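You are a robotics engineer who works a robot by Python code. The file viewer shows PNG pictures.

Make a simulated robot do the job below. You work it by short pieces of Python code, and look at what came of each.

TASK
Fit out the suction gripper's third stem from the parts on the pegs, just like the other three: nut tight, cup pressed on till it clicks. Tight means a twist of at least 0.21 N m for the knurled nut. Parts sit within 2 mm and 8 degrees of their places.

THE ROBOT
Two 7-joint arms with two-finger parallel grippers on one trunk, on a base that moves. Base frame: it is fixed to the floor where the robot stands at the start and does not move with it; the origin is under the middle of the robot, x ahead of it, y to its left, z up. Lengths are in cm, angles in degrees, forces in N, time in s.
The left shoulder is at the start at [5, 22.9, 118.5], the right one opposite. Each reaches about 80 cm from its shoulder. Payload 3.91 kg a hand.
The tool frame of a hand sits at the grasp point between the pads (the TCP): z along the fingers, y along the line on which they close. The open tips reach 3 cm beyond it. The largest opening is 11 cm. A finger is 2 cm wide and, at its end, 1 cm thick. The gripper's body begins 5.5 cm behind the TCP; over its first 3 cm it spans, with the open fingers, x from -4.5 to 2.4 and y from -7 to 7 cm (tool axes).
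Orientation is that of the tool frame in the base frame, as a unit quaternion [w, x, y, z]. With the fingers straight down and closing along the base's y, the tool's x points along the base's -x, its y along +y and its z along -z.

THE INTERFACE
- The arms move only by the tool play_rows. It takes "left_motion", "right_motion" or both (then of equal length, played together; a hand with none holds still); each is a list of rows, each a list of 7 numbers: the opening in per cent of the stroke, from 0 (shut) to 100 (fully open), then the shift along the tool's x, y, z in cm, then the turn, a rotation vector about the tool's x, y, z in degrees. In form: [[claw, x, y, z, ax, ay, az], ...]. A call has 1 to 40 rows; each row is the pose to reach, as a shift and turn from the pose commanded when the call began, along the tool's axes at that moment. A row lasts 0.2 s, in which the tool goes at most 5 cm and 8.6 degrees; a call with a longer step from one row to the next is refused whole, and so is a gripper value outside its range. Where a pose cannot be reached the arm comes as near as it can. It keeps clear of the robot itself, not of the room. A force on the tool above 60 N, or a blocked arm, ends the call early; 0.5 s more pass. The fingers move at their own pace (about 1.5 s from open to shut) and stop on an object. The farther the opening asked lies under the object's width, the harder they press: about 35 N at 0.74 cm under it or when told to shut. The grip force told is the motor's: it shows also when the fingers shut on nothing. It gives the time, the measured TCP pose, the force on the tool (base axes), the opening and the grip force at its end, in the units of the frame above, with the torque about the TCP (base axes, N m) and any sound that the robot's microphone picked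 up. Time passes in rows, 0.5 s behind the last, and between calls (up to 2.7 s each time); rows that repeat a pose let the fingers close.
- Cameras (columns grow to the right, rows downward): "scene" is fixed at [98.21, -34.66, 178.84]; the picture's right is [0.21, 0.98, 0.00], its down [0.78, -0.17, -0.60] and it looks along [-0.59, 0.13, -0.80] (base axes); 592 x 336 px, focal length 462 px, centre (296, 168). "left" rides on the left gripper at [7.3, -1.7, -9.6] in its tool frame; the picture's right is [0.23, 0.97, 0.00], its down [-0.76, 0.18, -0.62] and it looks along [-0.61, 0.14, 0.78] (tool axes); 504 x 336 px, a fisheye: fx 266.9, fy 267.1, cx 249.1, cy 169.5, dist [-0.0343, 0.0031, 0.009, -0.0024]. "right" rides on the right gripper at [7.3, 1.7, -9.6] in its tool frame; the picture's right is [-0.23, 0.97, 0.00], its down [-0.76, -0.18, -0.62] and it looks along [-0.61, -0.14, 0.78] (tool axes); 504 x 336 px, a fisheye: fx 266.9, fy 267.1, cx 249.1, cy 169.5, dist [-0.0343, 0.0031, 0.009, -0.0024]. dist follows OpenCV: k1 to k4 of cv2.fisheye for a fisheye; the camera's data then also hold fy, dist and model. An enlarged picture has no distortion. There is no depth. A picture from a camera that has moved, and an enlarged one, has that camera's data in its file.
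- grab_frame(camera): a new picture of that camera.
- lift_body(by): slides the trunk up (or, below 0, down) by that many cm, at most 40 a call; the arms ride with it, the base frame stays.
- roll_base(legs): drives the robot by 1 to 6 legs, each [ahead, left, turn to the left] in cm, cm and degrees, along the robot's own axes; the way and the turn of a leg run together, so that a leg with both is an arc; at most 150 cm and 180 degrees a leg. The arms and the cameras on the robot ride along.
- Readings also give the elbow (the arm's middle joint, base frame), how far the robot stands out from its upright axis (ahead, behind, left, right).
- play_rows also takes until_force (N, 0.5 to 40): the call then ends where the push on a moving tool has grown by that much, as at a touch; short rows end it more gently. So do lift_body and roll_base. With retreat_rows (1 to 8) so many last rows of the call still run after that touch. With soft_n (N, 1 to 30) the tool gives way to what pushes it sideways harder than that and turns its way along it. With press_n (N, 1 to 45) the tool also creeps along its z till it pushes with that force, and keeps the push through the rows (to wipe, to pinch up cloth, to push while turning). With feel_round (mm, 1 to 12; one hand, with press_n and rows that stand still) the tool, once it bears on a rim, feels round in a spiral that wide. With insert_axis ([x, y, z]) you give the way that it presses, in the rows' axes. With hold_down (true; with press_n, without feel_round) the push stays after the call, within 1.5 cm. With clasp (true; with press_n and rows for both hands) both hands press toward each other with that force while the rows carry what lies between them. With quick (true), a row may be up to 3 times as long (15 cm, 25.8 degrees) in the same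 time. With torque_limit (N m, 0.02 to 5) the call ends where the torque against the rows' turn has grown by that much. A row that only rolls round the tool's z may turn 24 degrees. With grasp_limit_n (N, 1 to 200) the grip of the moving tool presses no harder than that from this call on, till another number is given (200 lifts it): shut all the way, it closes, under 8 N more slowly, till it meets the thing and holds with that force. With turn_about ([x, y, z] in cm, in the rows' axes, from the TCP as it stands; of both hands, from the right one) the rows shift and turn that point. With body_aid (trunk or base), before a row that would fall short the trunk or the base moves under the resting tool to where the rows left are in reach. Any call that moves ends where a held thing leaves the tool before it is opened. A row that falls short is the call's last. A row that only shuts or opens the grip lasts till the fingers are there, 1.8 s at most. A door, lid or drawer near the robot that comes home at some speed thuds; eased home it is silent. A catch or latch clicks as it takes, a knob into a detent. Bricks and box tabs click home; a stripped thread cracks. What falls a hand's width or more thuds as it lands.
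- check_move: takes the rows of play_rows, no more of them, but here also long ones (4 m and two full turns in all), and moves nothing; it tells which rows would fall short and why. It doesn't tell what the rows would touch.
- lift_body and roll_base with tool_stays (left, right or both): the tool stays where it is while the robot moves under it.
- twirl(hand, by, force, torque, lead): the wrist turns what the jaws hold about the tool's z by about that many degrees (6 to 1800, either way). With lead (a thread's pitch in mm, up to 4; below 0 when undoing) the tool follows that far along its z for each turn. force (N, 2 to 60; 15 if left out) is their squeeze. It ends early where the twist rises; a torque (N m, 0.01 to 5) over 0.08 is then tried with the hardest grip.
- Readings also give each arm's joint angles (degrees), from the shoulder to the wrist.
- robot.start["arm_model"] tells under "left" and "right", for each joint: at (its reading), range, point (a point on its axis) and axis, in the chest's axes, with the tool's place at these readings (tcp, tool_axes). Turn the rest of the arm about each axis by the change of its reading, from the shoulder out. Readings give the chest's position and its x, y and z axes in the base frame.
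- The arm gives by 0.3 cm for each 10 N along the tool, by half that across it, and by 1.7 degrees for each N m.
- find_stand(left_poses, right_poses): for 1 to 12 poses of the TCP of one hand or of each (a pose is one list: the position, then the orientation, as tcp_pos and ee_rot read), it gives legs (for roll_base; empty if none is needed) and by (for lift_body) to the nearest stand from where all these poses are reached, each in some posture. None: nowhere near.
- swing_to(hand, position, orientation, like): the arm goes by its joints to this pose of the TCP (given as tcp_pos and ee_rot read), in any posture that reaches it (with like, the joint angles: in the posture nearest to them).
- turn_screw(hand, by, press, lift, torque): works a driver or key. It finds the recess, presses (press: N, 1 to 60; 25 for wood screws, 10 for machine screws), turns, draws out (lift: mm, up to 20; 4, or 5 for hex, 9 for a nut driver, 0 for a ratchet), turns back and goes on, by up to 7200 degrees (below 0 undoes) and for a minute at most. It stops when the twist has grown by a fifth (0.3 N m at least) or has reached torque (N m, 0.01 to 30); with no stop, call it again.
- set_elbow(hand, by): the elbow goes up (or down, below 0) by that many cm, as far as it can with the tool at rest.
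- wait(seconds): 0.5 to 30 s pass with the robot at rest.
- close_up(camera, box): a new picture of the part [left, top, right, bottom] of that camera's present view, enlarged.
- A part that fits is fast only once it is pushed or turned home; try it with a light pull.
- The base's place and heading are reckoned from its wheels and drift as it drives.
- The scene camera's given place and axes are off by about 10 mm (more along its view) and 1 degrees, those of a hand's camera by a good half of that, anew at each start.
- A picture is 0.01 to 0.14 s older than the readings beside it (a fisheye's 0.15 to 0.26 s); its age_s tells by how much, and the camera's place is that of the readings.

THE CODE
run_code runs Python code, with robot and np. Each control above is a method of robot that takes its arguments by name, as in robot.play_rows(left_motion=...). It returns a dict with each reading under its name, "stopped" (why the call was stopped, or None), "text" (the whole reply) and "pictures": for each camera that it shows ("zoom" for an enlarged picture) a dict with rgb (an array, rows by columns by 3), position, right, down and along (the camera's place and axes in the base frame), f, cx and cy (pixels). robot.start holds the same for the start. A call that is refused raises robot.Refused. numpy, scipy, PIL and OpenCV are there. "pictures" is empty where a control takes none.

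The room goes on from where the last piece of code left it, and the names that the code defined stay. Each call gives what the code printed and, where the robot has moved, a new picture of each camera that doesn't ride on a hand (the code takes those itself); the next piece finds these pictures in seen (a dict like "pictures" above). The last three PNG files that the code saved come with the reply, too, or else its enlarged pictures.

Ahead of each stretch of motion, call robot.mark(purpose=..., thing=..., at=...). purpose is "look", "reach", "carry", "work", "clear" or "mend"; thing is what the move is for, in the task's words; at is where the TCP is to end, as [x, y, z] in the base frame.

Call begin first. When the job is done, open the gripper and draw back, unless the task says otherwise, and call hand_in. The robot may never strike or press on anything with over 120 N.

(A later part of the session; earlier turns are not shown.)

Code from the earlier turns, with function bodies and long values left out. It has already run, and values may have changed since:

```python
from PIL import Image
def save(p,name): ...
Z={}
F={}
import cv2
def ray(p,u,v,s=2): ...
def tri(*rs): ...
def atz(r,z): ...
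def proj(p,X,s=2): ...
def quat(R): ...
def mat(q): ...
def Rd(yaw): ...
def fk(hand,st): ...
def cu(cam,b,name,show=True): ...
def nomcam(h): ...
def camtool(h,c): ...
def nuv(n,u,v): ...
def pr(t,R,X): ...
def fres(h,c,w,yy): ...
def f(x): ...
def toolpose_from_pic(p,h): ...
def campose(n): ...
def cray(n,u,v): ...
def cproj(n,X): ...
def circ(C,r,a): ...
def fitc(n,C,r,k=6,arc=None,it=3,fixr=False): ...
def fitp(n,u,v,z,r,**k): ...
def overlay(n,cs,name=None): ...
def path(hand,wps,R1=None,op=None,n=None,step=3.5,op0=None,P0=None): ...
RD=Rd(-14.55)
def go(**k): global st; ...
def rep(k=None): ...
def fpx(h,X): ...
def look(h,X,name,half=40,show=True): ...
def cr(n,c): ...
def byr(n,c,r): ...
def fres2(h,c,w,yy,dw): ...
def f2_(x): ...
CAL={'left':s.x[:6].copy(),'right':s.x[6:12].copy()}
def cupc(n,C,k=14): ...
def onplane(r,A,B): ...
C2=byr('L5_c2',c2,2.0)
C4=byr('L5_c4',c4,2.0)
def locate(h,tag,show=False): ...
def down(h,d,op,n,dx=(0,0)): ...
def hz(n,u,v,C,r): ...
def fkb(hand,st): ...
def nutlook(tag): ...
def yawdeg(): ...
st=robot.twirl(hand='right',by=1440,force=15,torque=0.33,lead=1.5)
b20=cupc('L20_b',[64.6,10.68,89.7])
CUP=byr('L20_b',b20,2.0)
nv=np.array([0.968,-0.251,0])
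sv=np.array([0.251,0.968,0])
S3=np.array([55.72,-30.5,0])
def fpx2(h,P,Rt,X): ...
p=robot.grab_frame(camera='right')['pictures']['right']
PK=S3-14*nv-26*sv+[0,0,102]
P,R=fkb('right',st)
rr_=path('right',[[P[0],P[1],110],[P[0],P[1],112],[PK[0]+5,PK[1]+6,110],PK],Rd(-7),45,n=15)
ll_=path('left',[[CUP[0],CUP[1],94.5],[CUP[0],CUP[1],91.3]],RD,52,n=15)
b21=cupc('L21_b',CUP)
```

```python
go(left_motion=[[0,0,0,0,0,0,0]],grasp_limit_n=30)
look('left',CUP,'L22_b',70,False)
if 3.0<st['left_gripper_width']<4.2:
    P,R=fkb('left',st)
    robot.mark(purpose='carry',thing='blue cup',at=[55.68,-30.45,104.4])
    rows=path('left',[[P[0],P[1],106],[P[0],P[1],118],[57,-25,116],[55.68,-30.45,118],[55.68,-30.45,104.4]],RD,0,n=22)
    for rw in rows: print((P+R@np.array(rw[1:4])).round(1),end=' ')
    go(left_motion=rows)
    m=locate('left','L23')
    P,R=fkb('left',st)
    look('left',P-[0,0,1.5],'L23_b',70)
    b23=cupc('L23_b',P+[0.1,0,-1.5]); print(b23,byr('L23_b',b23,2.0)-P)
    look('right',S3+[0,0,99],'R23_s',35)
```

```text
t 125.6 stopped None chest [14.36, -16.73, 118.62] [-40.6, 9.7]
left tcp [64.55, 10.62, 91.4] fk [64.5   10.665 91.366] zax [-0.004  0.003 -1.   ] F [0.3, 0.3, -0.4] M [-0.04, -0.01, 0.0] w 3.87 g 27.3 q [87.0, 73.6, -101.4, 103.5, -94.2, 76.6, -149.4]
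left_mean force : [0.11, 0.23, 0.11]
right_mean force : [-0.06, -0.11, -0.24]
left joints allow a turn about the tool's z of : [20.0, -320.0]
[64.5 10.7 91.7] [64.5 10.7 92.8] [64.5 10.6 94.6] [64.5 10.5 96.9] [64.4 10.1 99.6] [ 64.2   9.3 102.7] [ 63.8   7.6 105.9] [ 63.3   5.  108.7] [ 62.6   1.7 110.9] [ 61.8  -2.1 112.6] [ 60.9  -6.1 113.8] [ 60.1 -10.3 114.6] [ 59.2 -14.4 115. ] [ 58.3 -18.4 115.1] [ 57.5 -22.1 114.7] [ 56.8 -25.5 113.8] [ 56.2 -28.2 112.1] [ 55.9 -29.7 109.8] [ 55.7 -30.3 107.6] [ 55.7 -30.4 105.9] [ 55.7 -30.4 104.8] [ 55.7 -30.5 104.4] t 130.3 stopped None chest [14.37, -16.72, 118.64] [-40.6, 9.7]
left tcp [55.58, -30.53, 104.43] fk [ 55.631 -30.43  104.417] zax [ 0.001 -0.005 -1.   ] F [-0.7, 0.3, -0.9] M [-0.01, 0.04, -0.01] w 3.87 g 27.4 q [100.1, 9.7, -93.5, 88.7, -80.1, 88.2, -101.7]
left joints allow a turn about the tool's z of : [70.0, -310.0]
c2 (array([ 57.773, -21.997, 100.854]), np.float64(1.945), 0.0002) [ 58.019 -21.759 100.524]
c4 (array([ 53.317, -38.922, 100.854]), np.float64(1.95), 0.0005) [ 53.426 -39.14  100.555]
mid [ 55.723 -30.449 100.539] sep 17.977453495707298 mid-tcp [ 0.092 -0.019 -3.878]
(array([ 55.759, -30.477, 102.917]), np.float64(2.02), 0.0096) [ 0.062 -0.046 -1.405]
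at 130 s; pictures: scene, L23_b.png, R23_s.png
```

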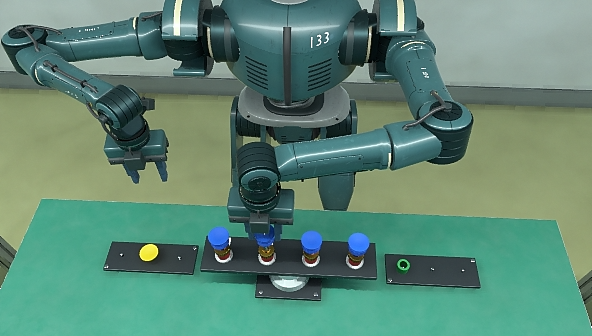

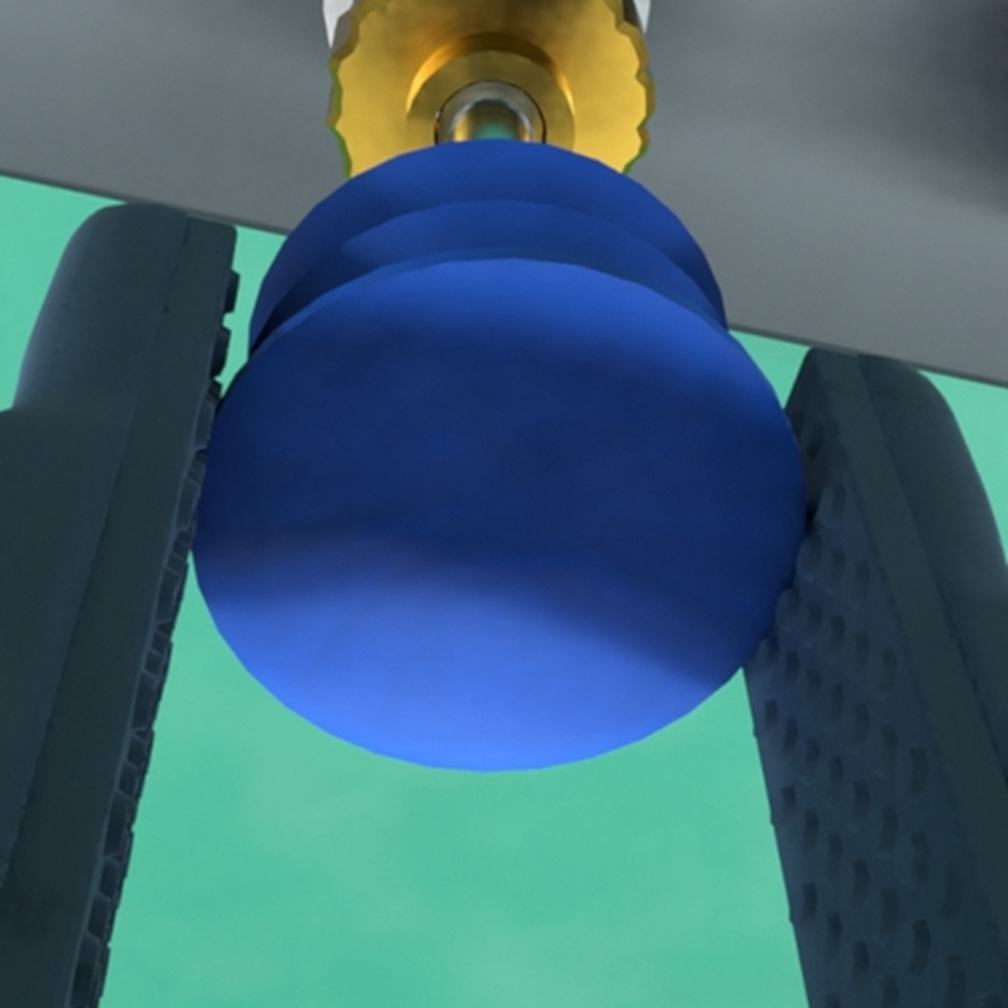

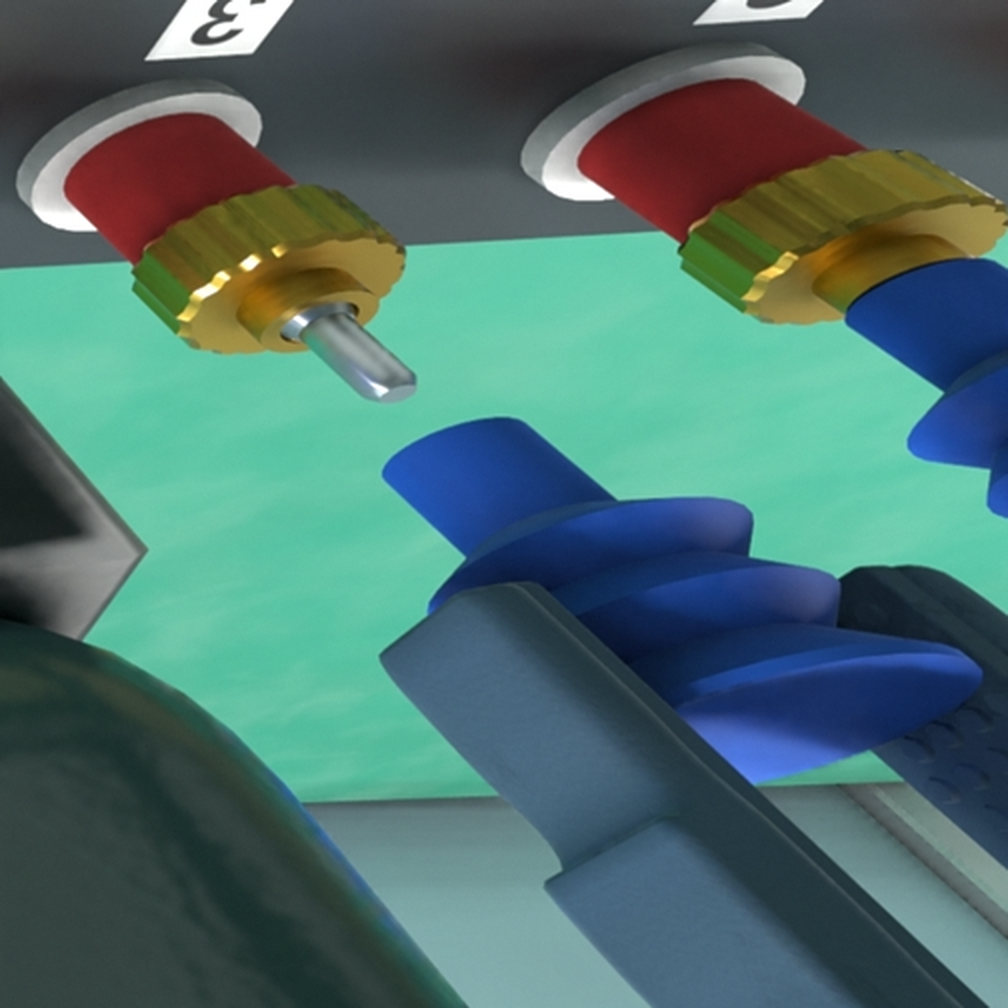

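```python
def rect(n,C,name,w=4,z0=92,z1=104.5,sc=80):
    o,_=campose(n); d=np.r_[C[:2]-o[:2],0]; d/=np.linalg.norm(d); l=np.array([d[1],-d[0],0])
    a,z=np.meshgrid(np.arange(-w,w,1/sc),np.arange(z1,z0,-1/sc)); X=np.r_[C[:2],0]+a[...,None]*l+z[...,None]*[0,0,1]
    U=(cproj(n,X)/2-0.5).astype(np.float32); im=cv2.remap(Z[n]['rgb'],U[...,0],U[...,1],cv2.INTER_CUBIC); Image.fromarray(im).save(name+'.png'); return im,l
im,l=rect('R23_s',S3,'rect'); print(l)
def edges(im,z,z1=104.5,w=4,sc=80):
    row=im[int((z1-z)*sc)].astype(float); bg=(row[:,1]-row[:,0]>70)&(row[:,1]>row[:,2])
    c=w*sc; i=c
    while i>0 and not bg[i]: i-=1
    j=c
    while j<len(bg)-1 and not bg[j]: j+=1
    return round((i+j)/2/sc-w,3),round((j-i-1)/sc,3)
for z in (97.2,97.4,97.6,99.0,99.2,99.5,99.8): print(z,edges(im,z))
```

```text
[ 0.568 -0.823  0.   ]
97.2 (-0.106, 0.7)
97.4 (-0.094, 0.725)
97.6 (-0.081, 0.725)
99.0 (-0.006, 1.825)
99.2 (0.0, 1.837)
99.5 (-0.006, 1.825)
99.8 (-0.013, 1.837)
at 130 s; pictures: rect.png
```

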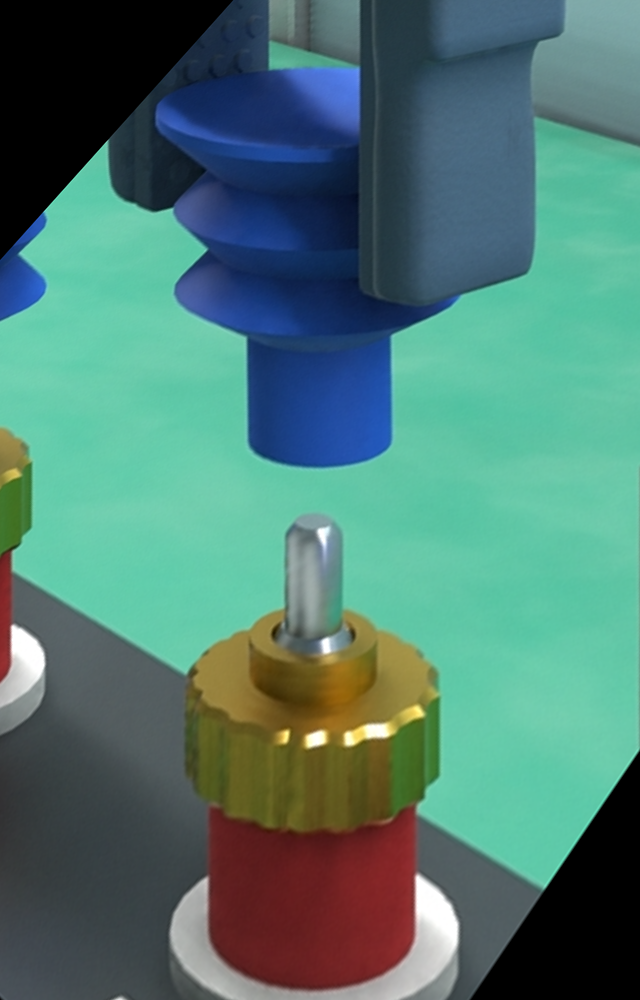

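```python
robot.mark(purpose='work',thing='blue cup',at=[55.62,-30.4,101.95])
go(left_motion=down('left',[0.25,0.5,0.75,0.95,1.15,1.35,1.6,1.85,2.05,2.25,2.45],0,0,dx=(-0.03,0.05)),until_force=5)
look('right',S3+[0,0,99],'R24_s',35,False); im,l=rect('R24_s',S3,'rect')
m=locate('left','L24'); P,R=fkb('left',st)
look('left',P-[0,0,1.5],'L24_b',70)
b24=cupc('L24_b',P+[0.1,0,-1.5]); print(b24,byr('L24_b',b24,2.0)-P)
```

```text
t 133.2 stopped stopped in row 11 (left hand): the force on the tool changed by as much as was asked; the commanded pose now lies on the row's line, as far along as the tool got chest [14.42, -16.72, 118.48] [-40.5, 9.8]
left tcp [55.64, -30.53, 102.26] fk [ 55.63  -30.445 102.181] zax [ 0.004  0.006 -1.   ] F [-0.5, -2.1, 0.1] M [0.08, -0.05, -0.01] w 3.87 g 27.4 q [99.2, 9.2, -96.1, 88.8, -81.0, 86.0, -101.4]
left joints allow a turn about the tool's z of : [70.0, -280.0]
heard : snap
stopped in row 11 (left hand) : the force on the tool changed by as much as was asked; the commanded pose now lies on the row's line, as far along as the tool got
c2 (array([ 57.914, -21.855, 100.854]), np.float64(1.978), 0.0003) [ 58.013 -21.759 100.749]
c4 (array([ 53.392, -39.091, 100.854]), np.float64(1.982), 0.0002) [ 53.431 -39.169 100.769]
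mid [ 55.722 -30.464 100.759] sep 18.003153326800973 mid-tcp [ 0.092 -0.019 -1.421]
(array([ 55.775, -30.458, 100.681]), np.float64(2.012), 0.0036) [ 0.105 -0.013 -1.443]
at 133 s; pictures: scene, rect.png, L24_b.png
```

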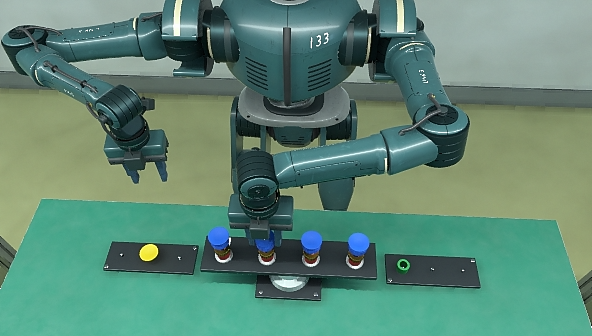

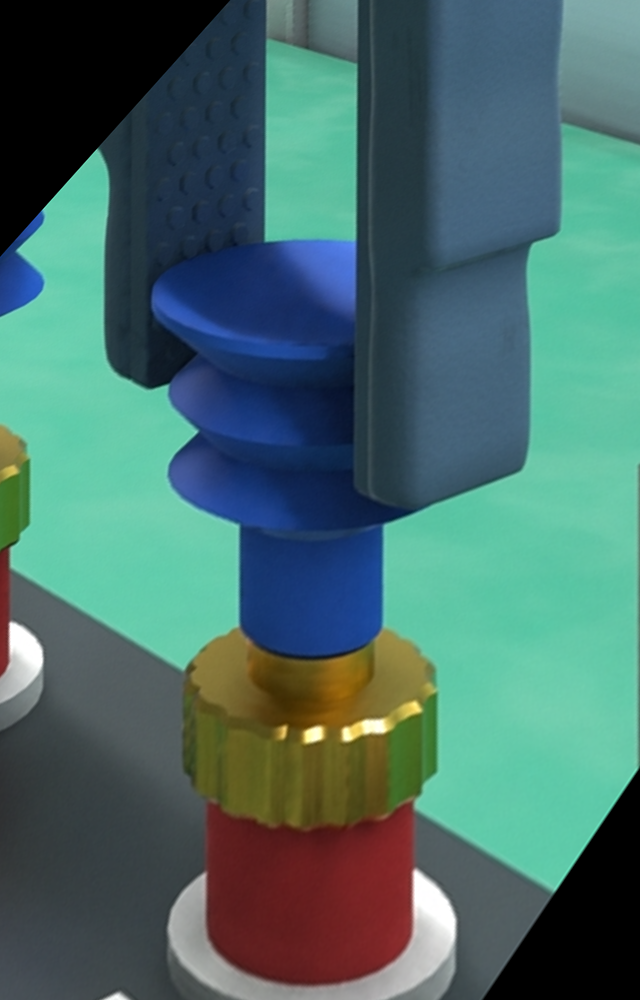

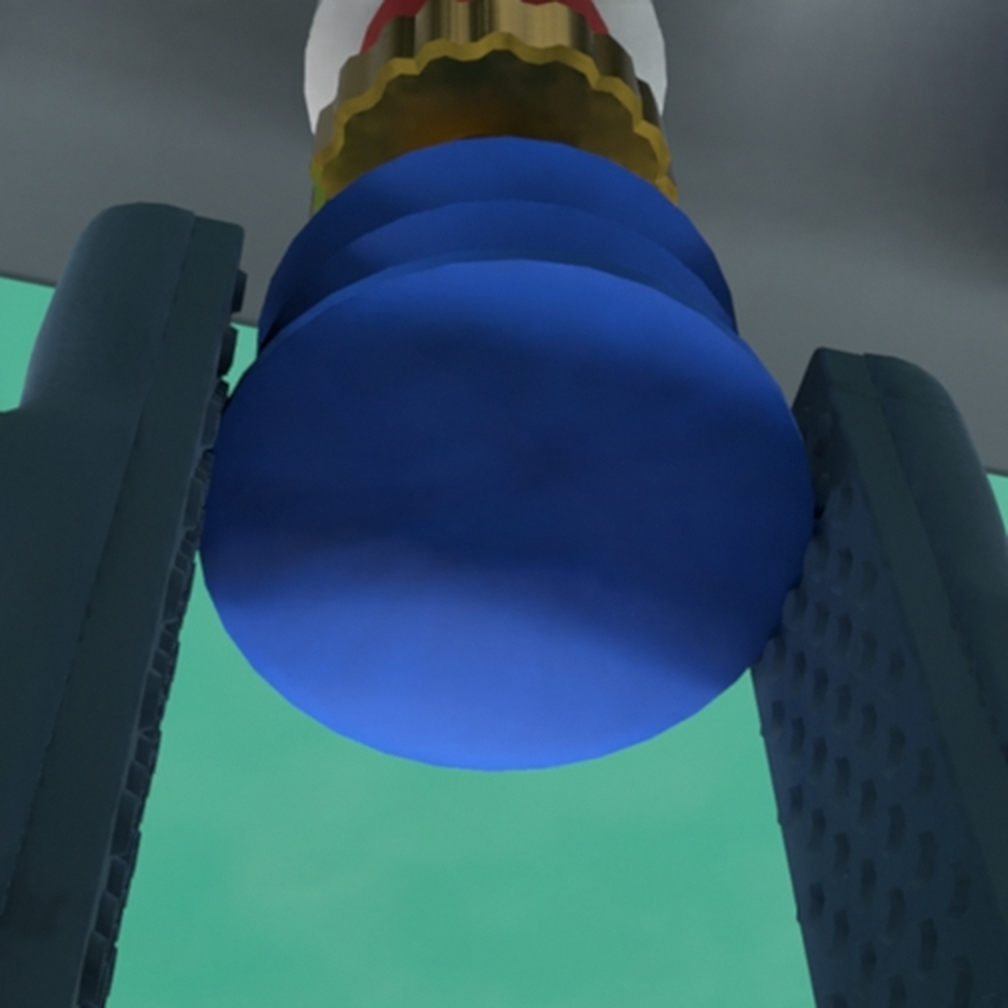

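```python
robot.mark(purpose='work',thing='blue cup',at=[55.63,-30.45,102.3])
go(left_motion=down('left',[-0.04,-0.08,-0.12,-0.12,-0.12,-0.12],0,0))
look('right',S3+[0,0,99],'R25_s',35,False); im2,l=rect('R25_s',S3,'rect')
Image.fromarray(np.hstack([im,im2])).save('rect.png')
```

```text
t 134.4 stopped None chest [14.45, -16.72, 118.48] [-40.5, 9.8]
left tcp [55.64, -30.52, 102.26] fk [ 55.621 -30.461 102.234] zax [ 0.003  0.003 -1.   ] F [-1.2, -1.1, -5.2] M [0.21, -0.03, 0.0] w 3.87 g 27.3 q [99.2, 9.3, -96.0, 88.9, -81.0, 85.9, -101.4]
left_mean force : [-0.87, -1.28, -5.63]
right_mean force : [0.05, 0.24, 0.2]
left joints allow a turn about the tool's z of : [70.0, -280.0]
at 134 s; pictures: scene, rect.png
```

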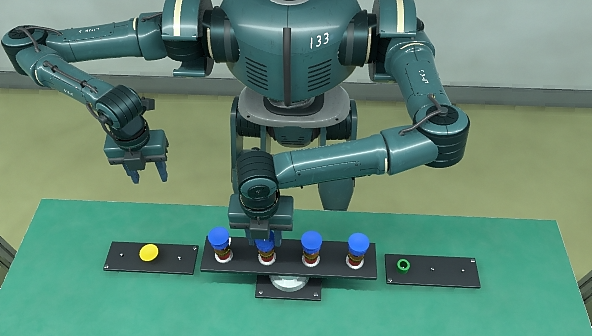

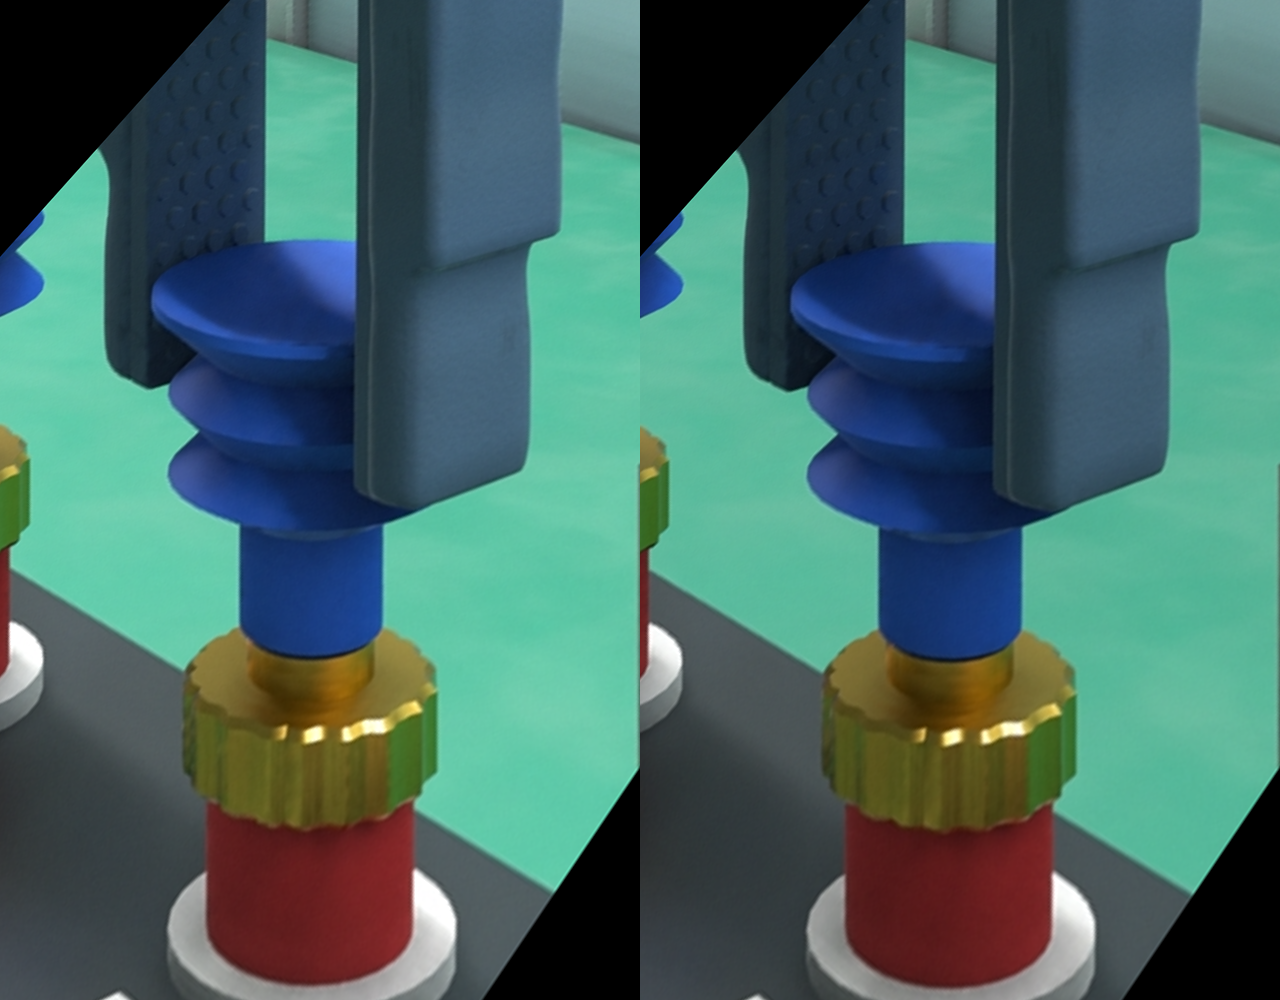

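```python
robot.mark(purpose='clear',thing='blue cup',at=[49,-19,115])
go(left_motion=[[58,0,0,0,0,0,0]])
P,R=fkb('left',st)
go(left_motion=path('left',[[P[0],P[1],110],[P[0],P[1],114],[49,-19,115]],None,58,n=10))
look('right',S3+[0,0,98],'R26_s',40,False); im2,l=rect('R26_s',S3,'rect',w=9,sc=60,z1=103,z0=91)
cu('scene',[100,205,490,320],'S26')
look('left',S3+[0,0,97],'L26',110)
for nm,C in (('c2',C2),('c3',(C2+C4)/2),('c4',C4)):
    look('left',C,'L26'+nm,40,False); c=cupc('L26'+nm,C,22); print(nm,c,byr('L26'+nm,c,2.0))
```

```text
t 135.6 stopped None chest [14.42, -16.69, 118.49] [-40.5, 9.8]
left tcp [55.66, -30.54, 102.28] fk [ 55.644 -30.48  102.187] zax [ 0.002  0.005 -1.   ] F [-0.1, 1.7, 0.6] M [0.02, 0.02, 0.02] w 6.34 g 0.0 q [99.1, 9.2, -96.0, 88.7, -81.0, 86.0, -101.5]
left_mean force : [-0.18, 0.14, -0.28]
right_mean force : [0.01, 0.05, 0.18]
left joints allow a turn about the tool's z of : [70.0, -280.0]
t 138.0 stopped None chest [14.42, -16.68, 118.46] [-40.5, 9.8]
left tcp [49.1, -18.82, 115.07] fk [ 49.049 -18.784 115.115] zax [ 0.002 -0.006 -1.   ] F [0.4, 0.4, 0.9] M [-0.01, 0.01, 0.02] w 6.34 g 0.1 q [112.4, 29.2, -83.4, 113.7, -65.0, 97.3, -92.8]
left joints allow a turn about the tool's z of : [80.0, -310.0]
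c2 (array([ 57.853, -21.602, 100.854]), np.float64(1.993), 0.004) [ 57.907 -21.612 100.776]
c3 (array([ 55.624, -30.262, 100.854]), np.float64(2.037), 0.0122) [ 55.385 -30.054 101.261]
c4 (array([ 53.295, -38.957, 100.854]), np.float64(1.992), 0.0001) [ 53.338 -39.038 100.765]
at 138 s; pictures: scene, rect.png, S26.png, L26.png
```

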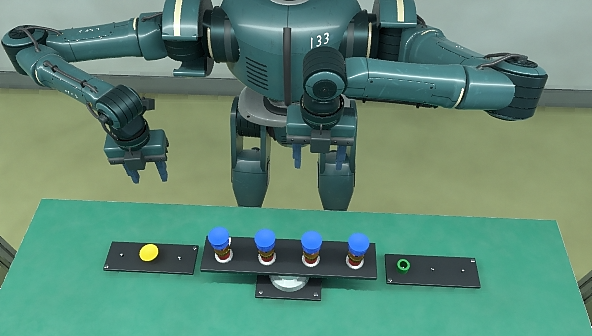

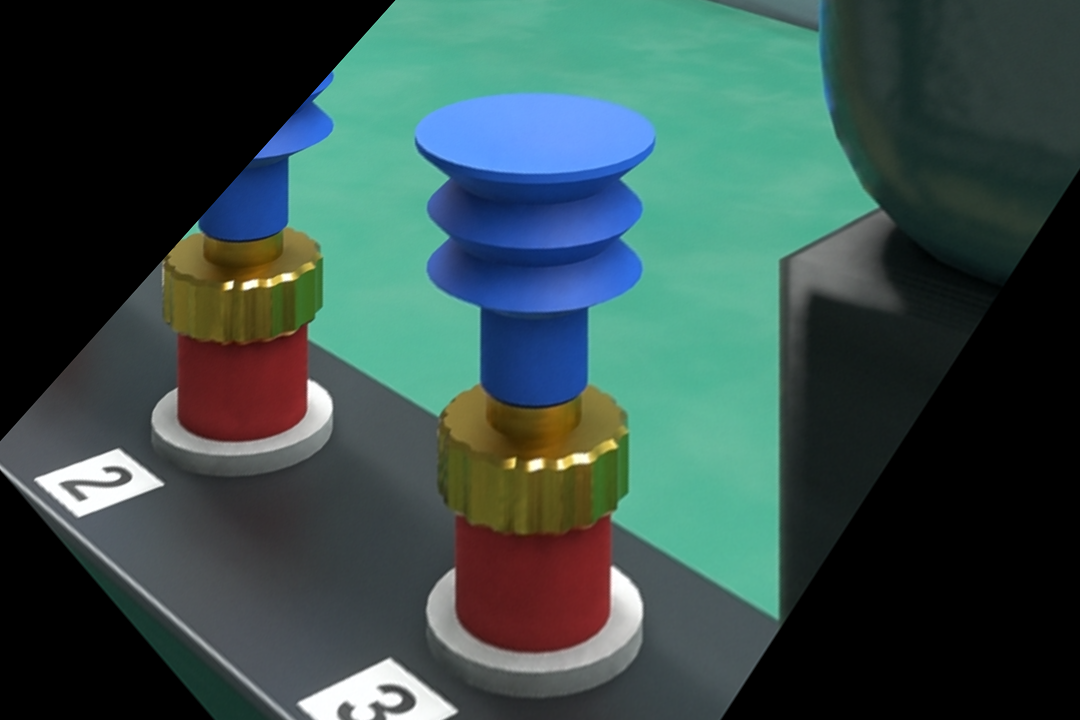

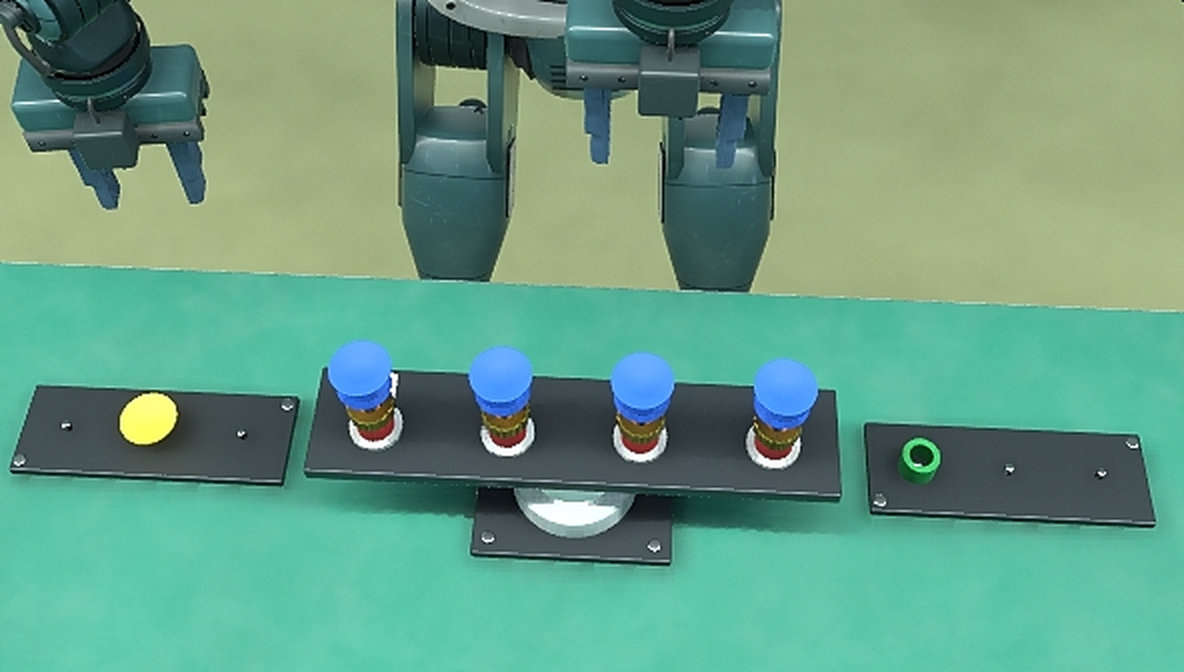

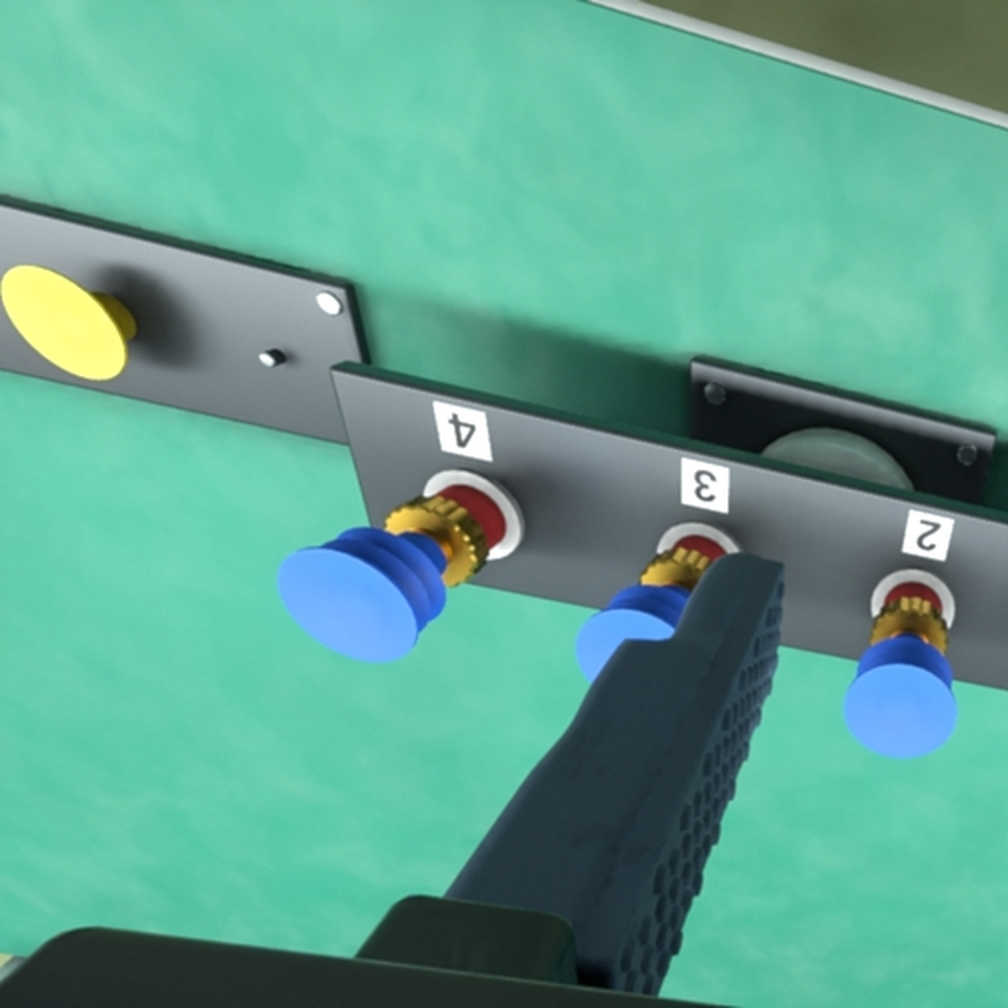

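Request:
hand_in()

```text
Handed in.
```

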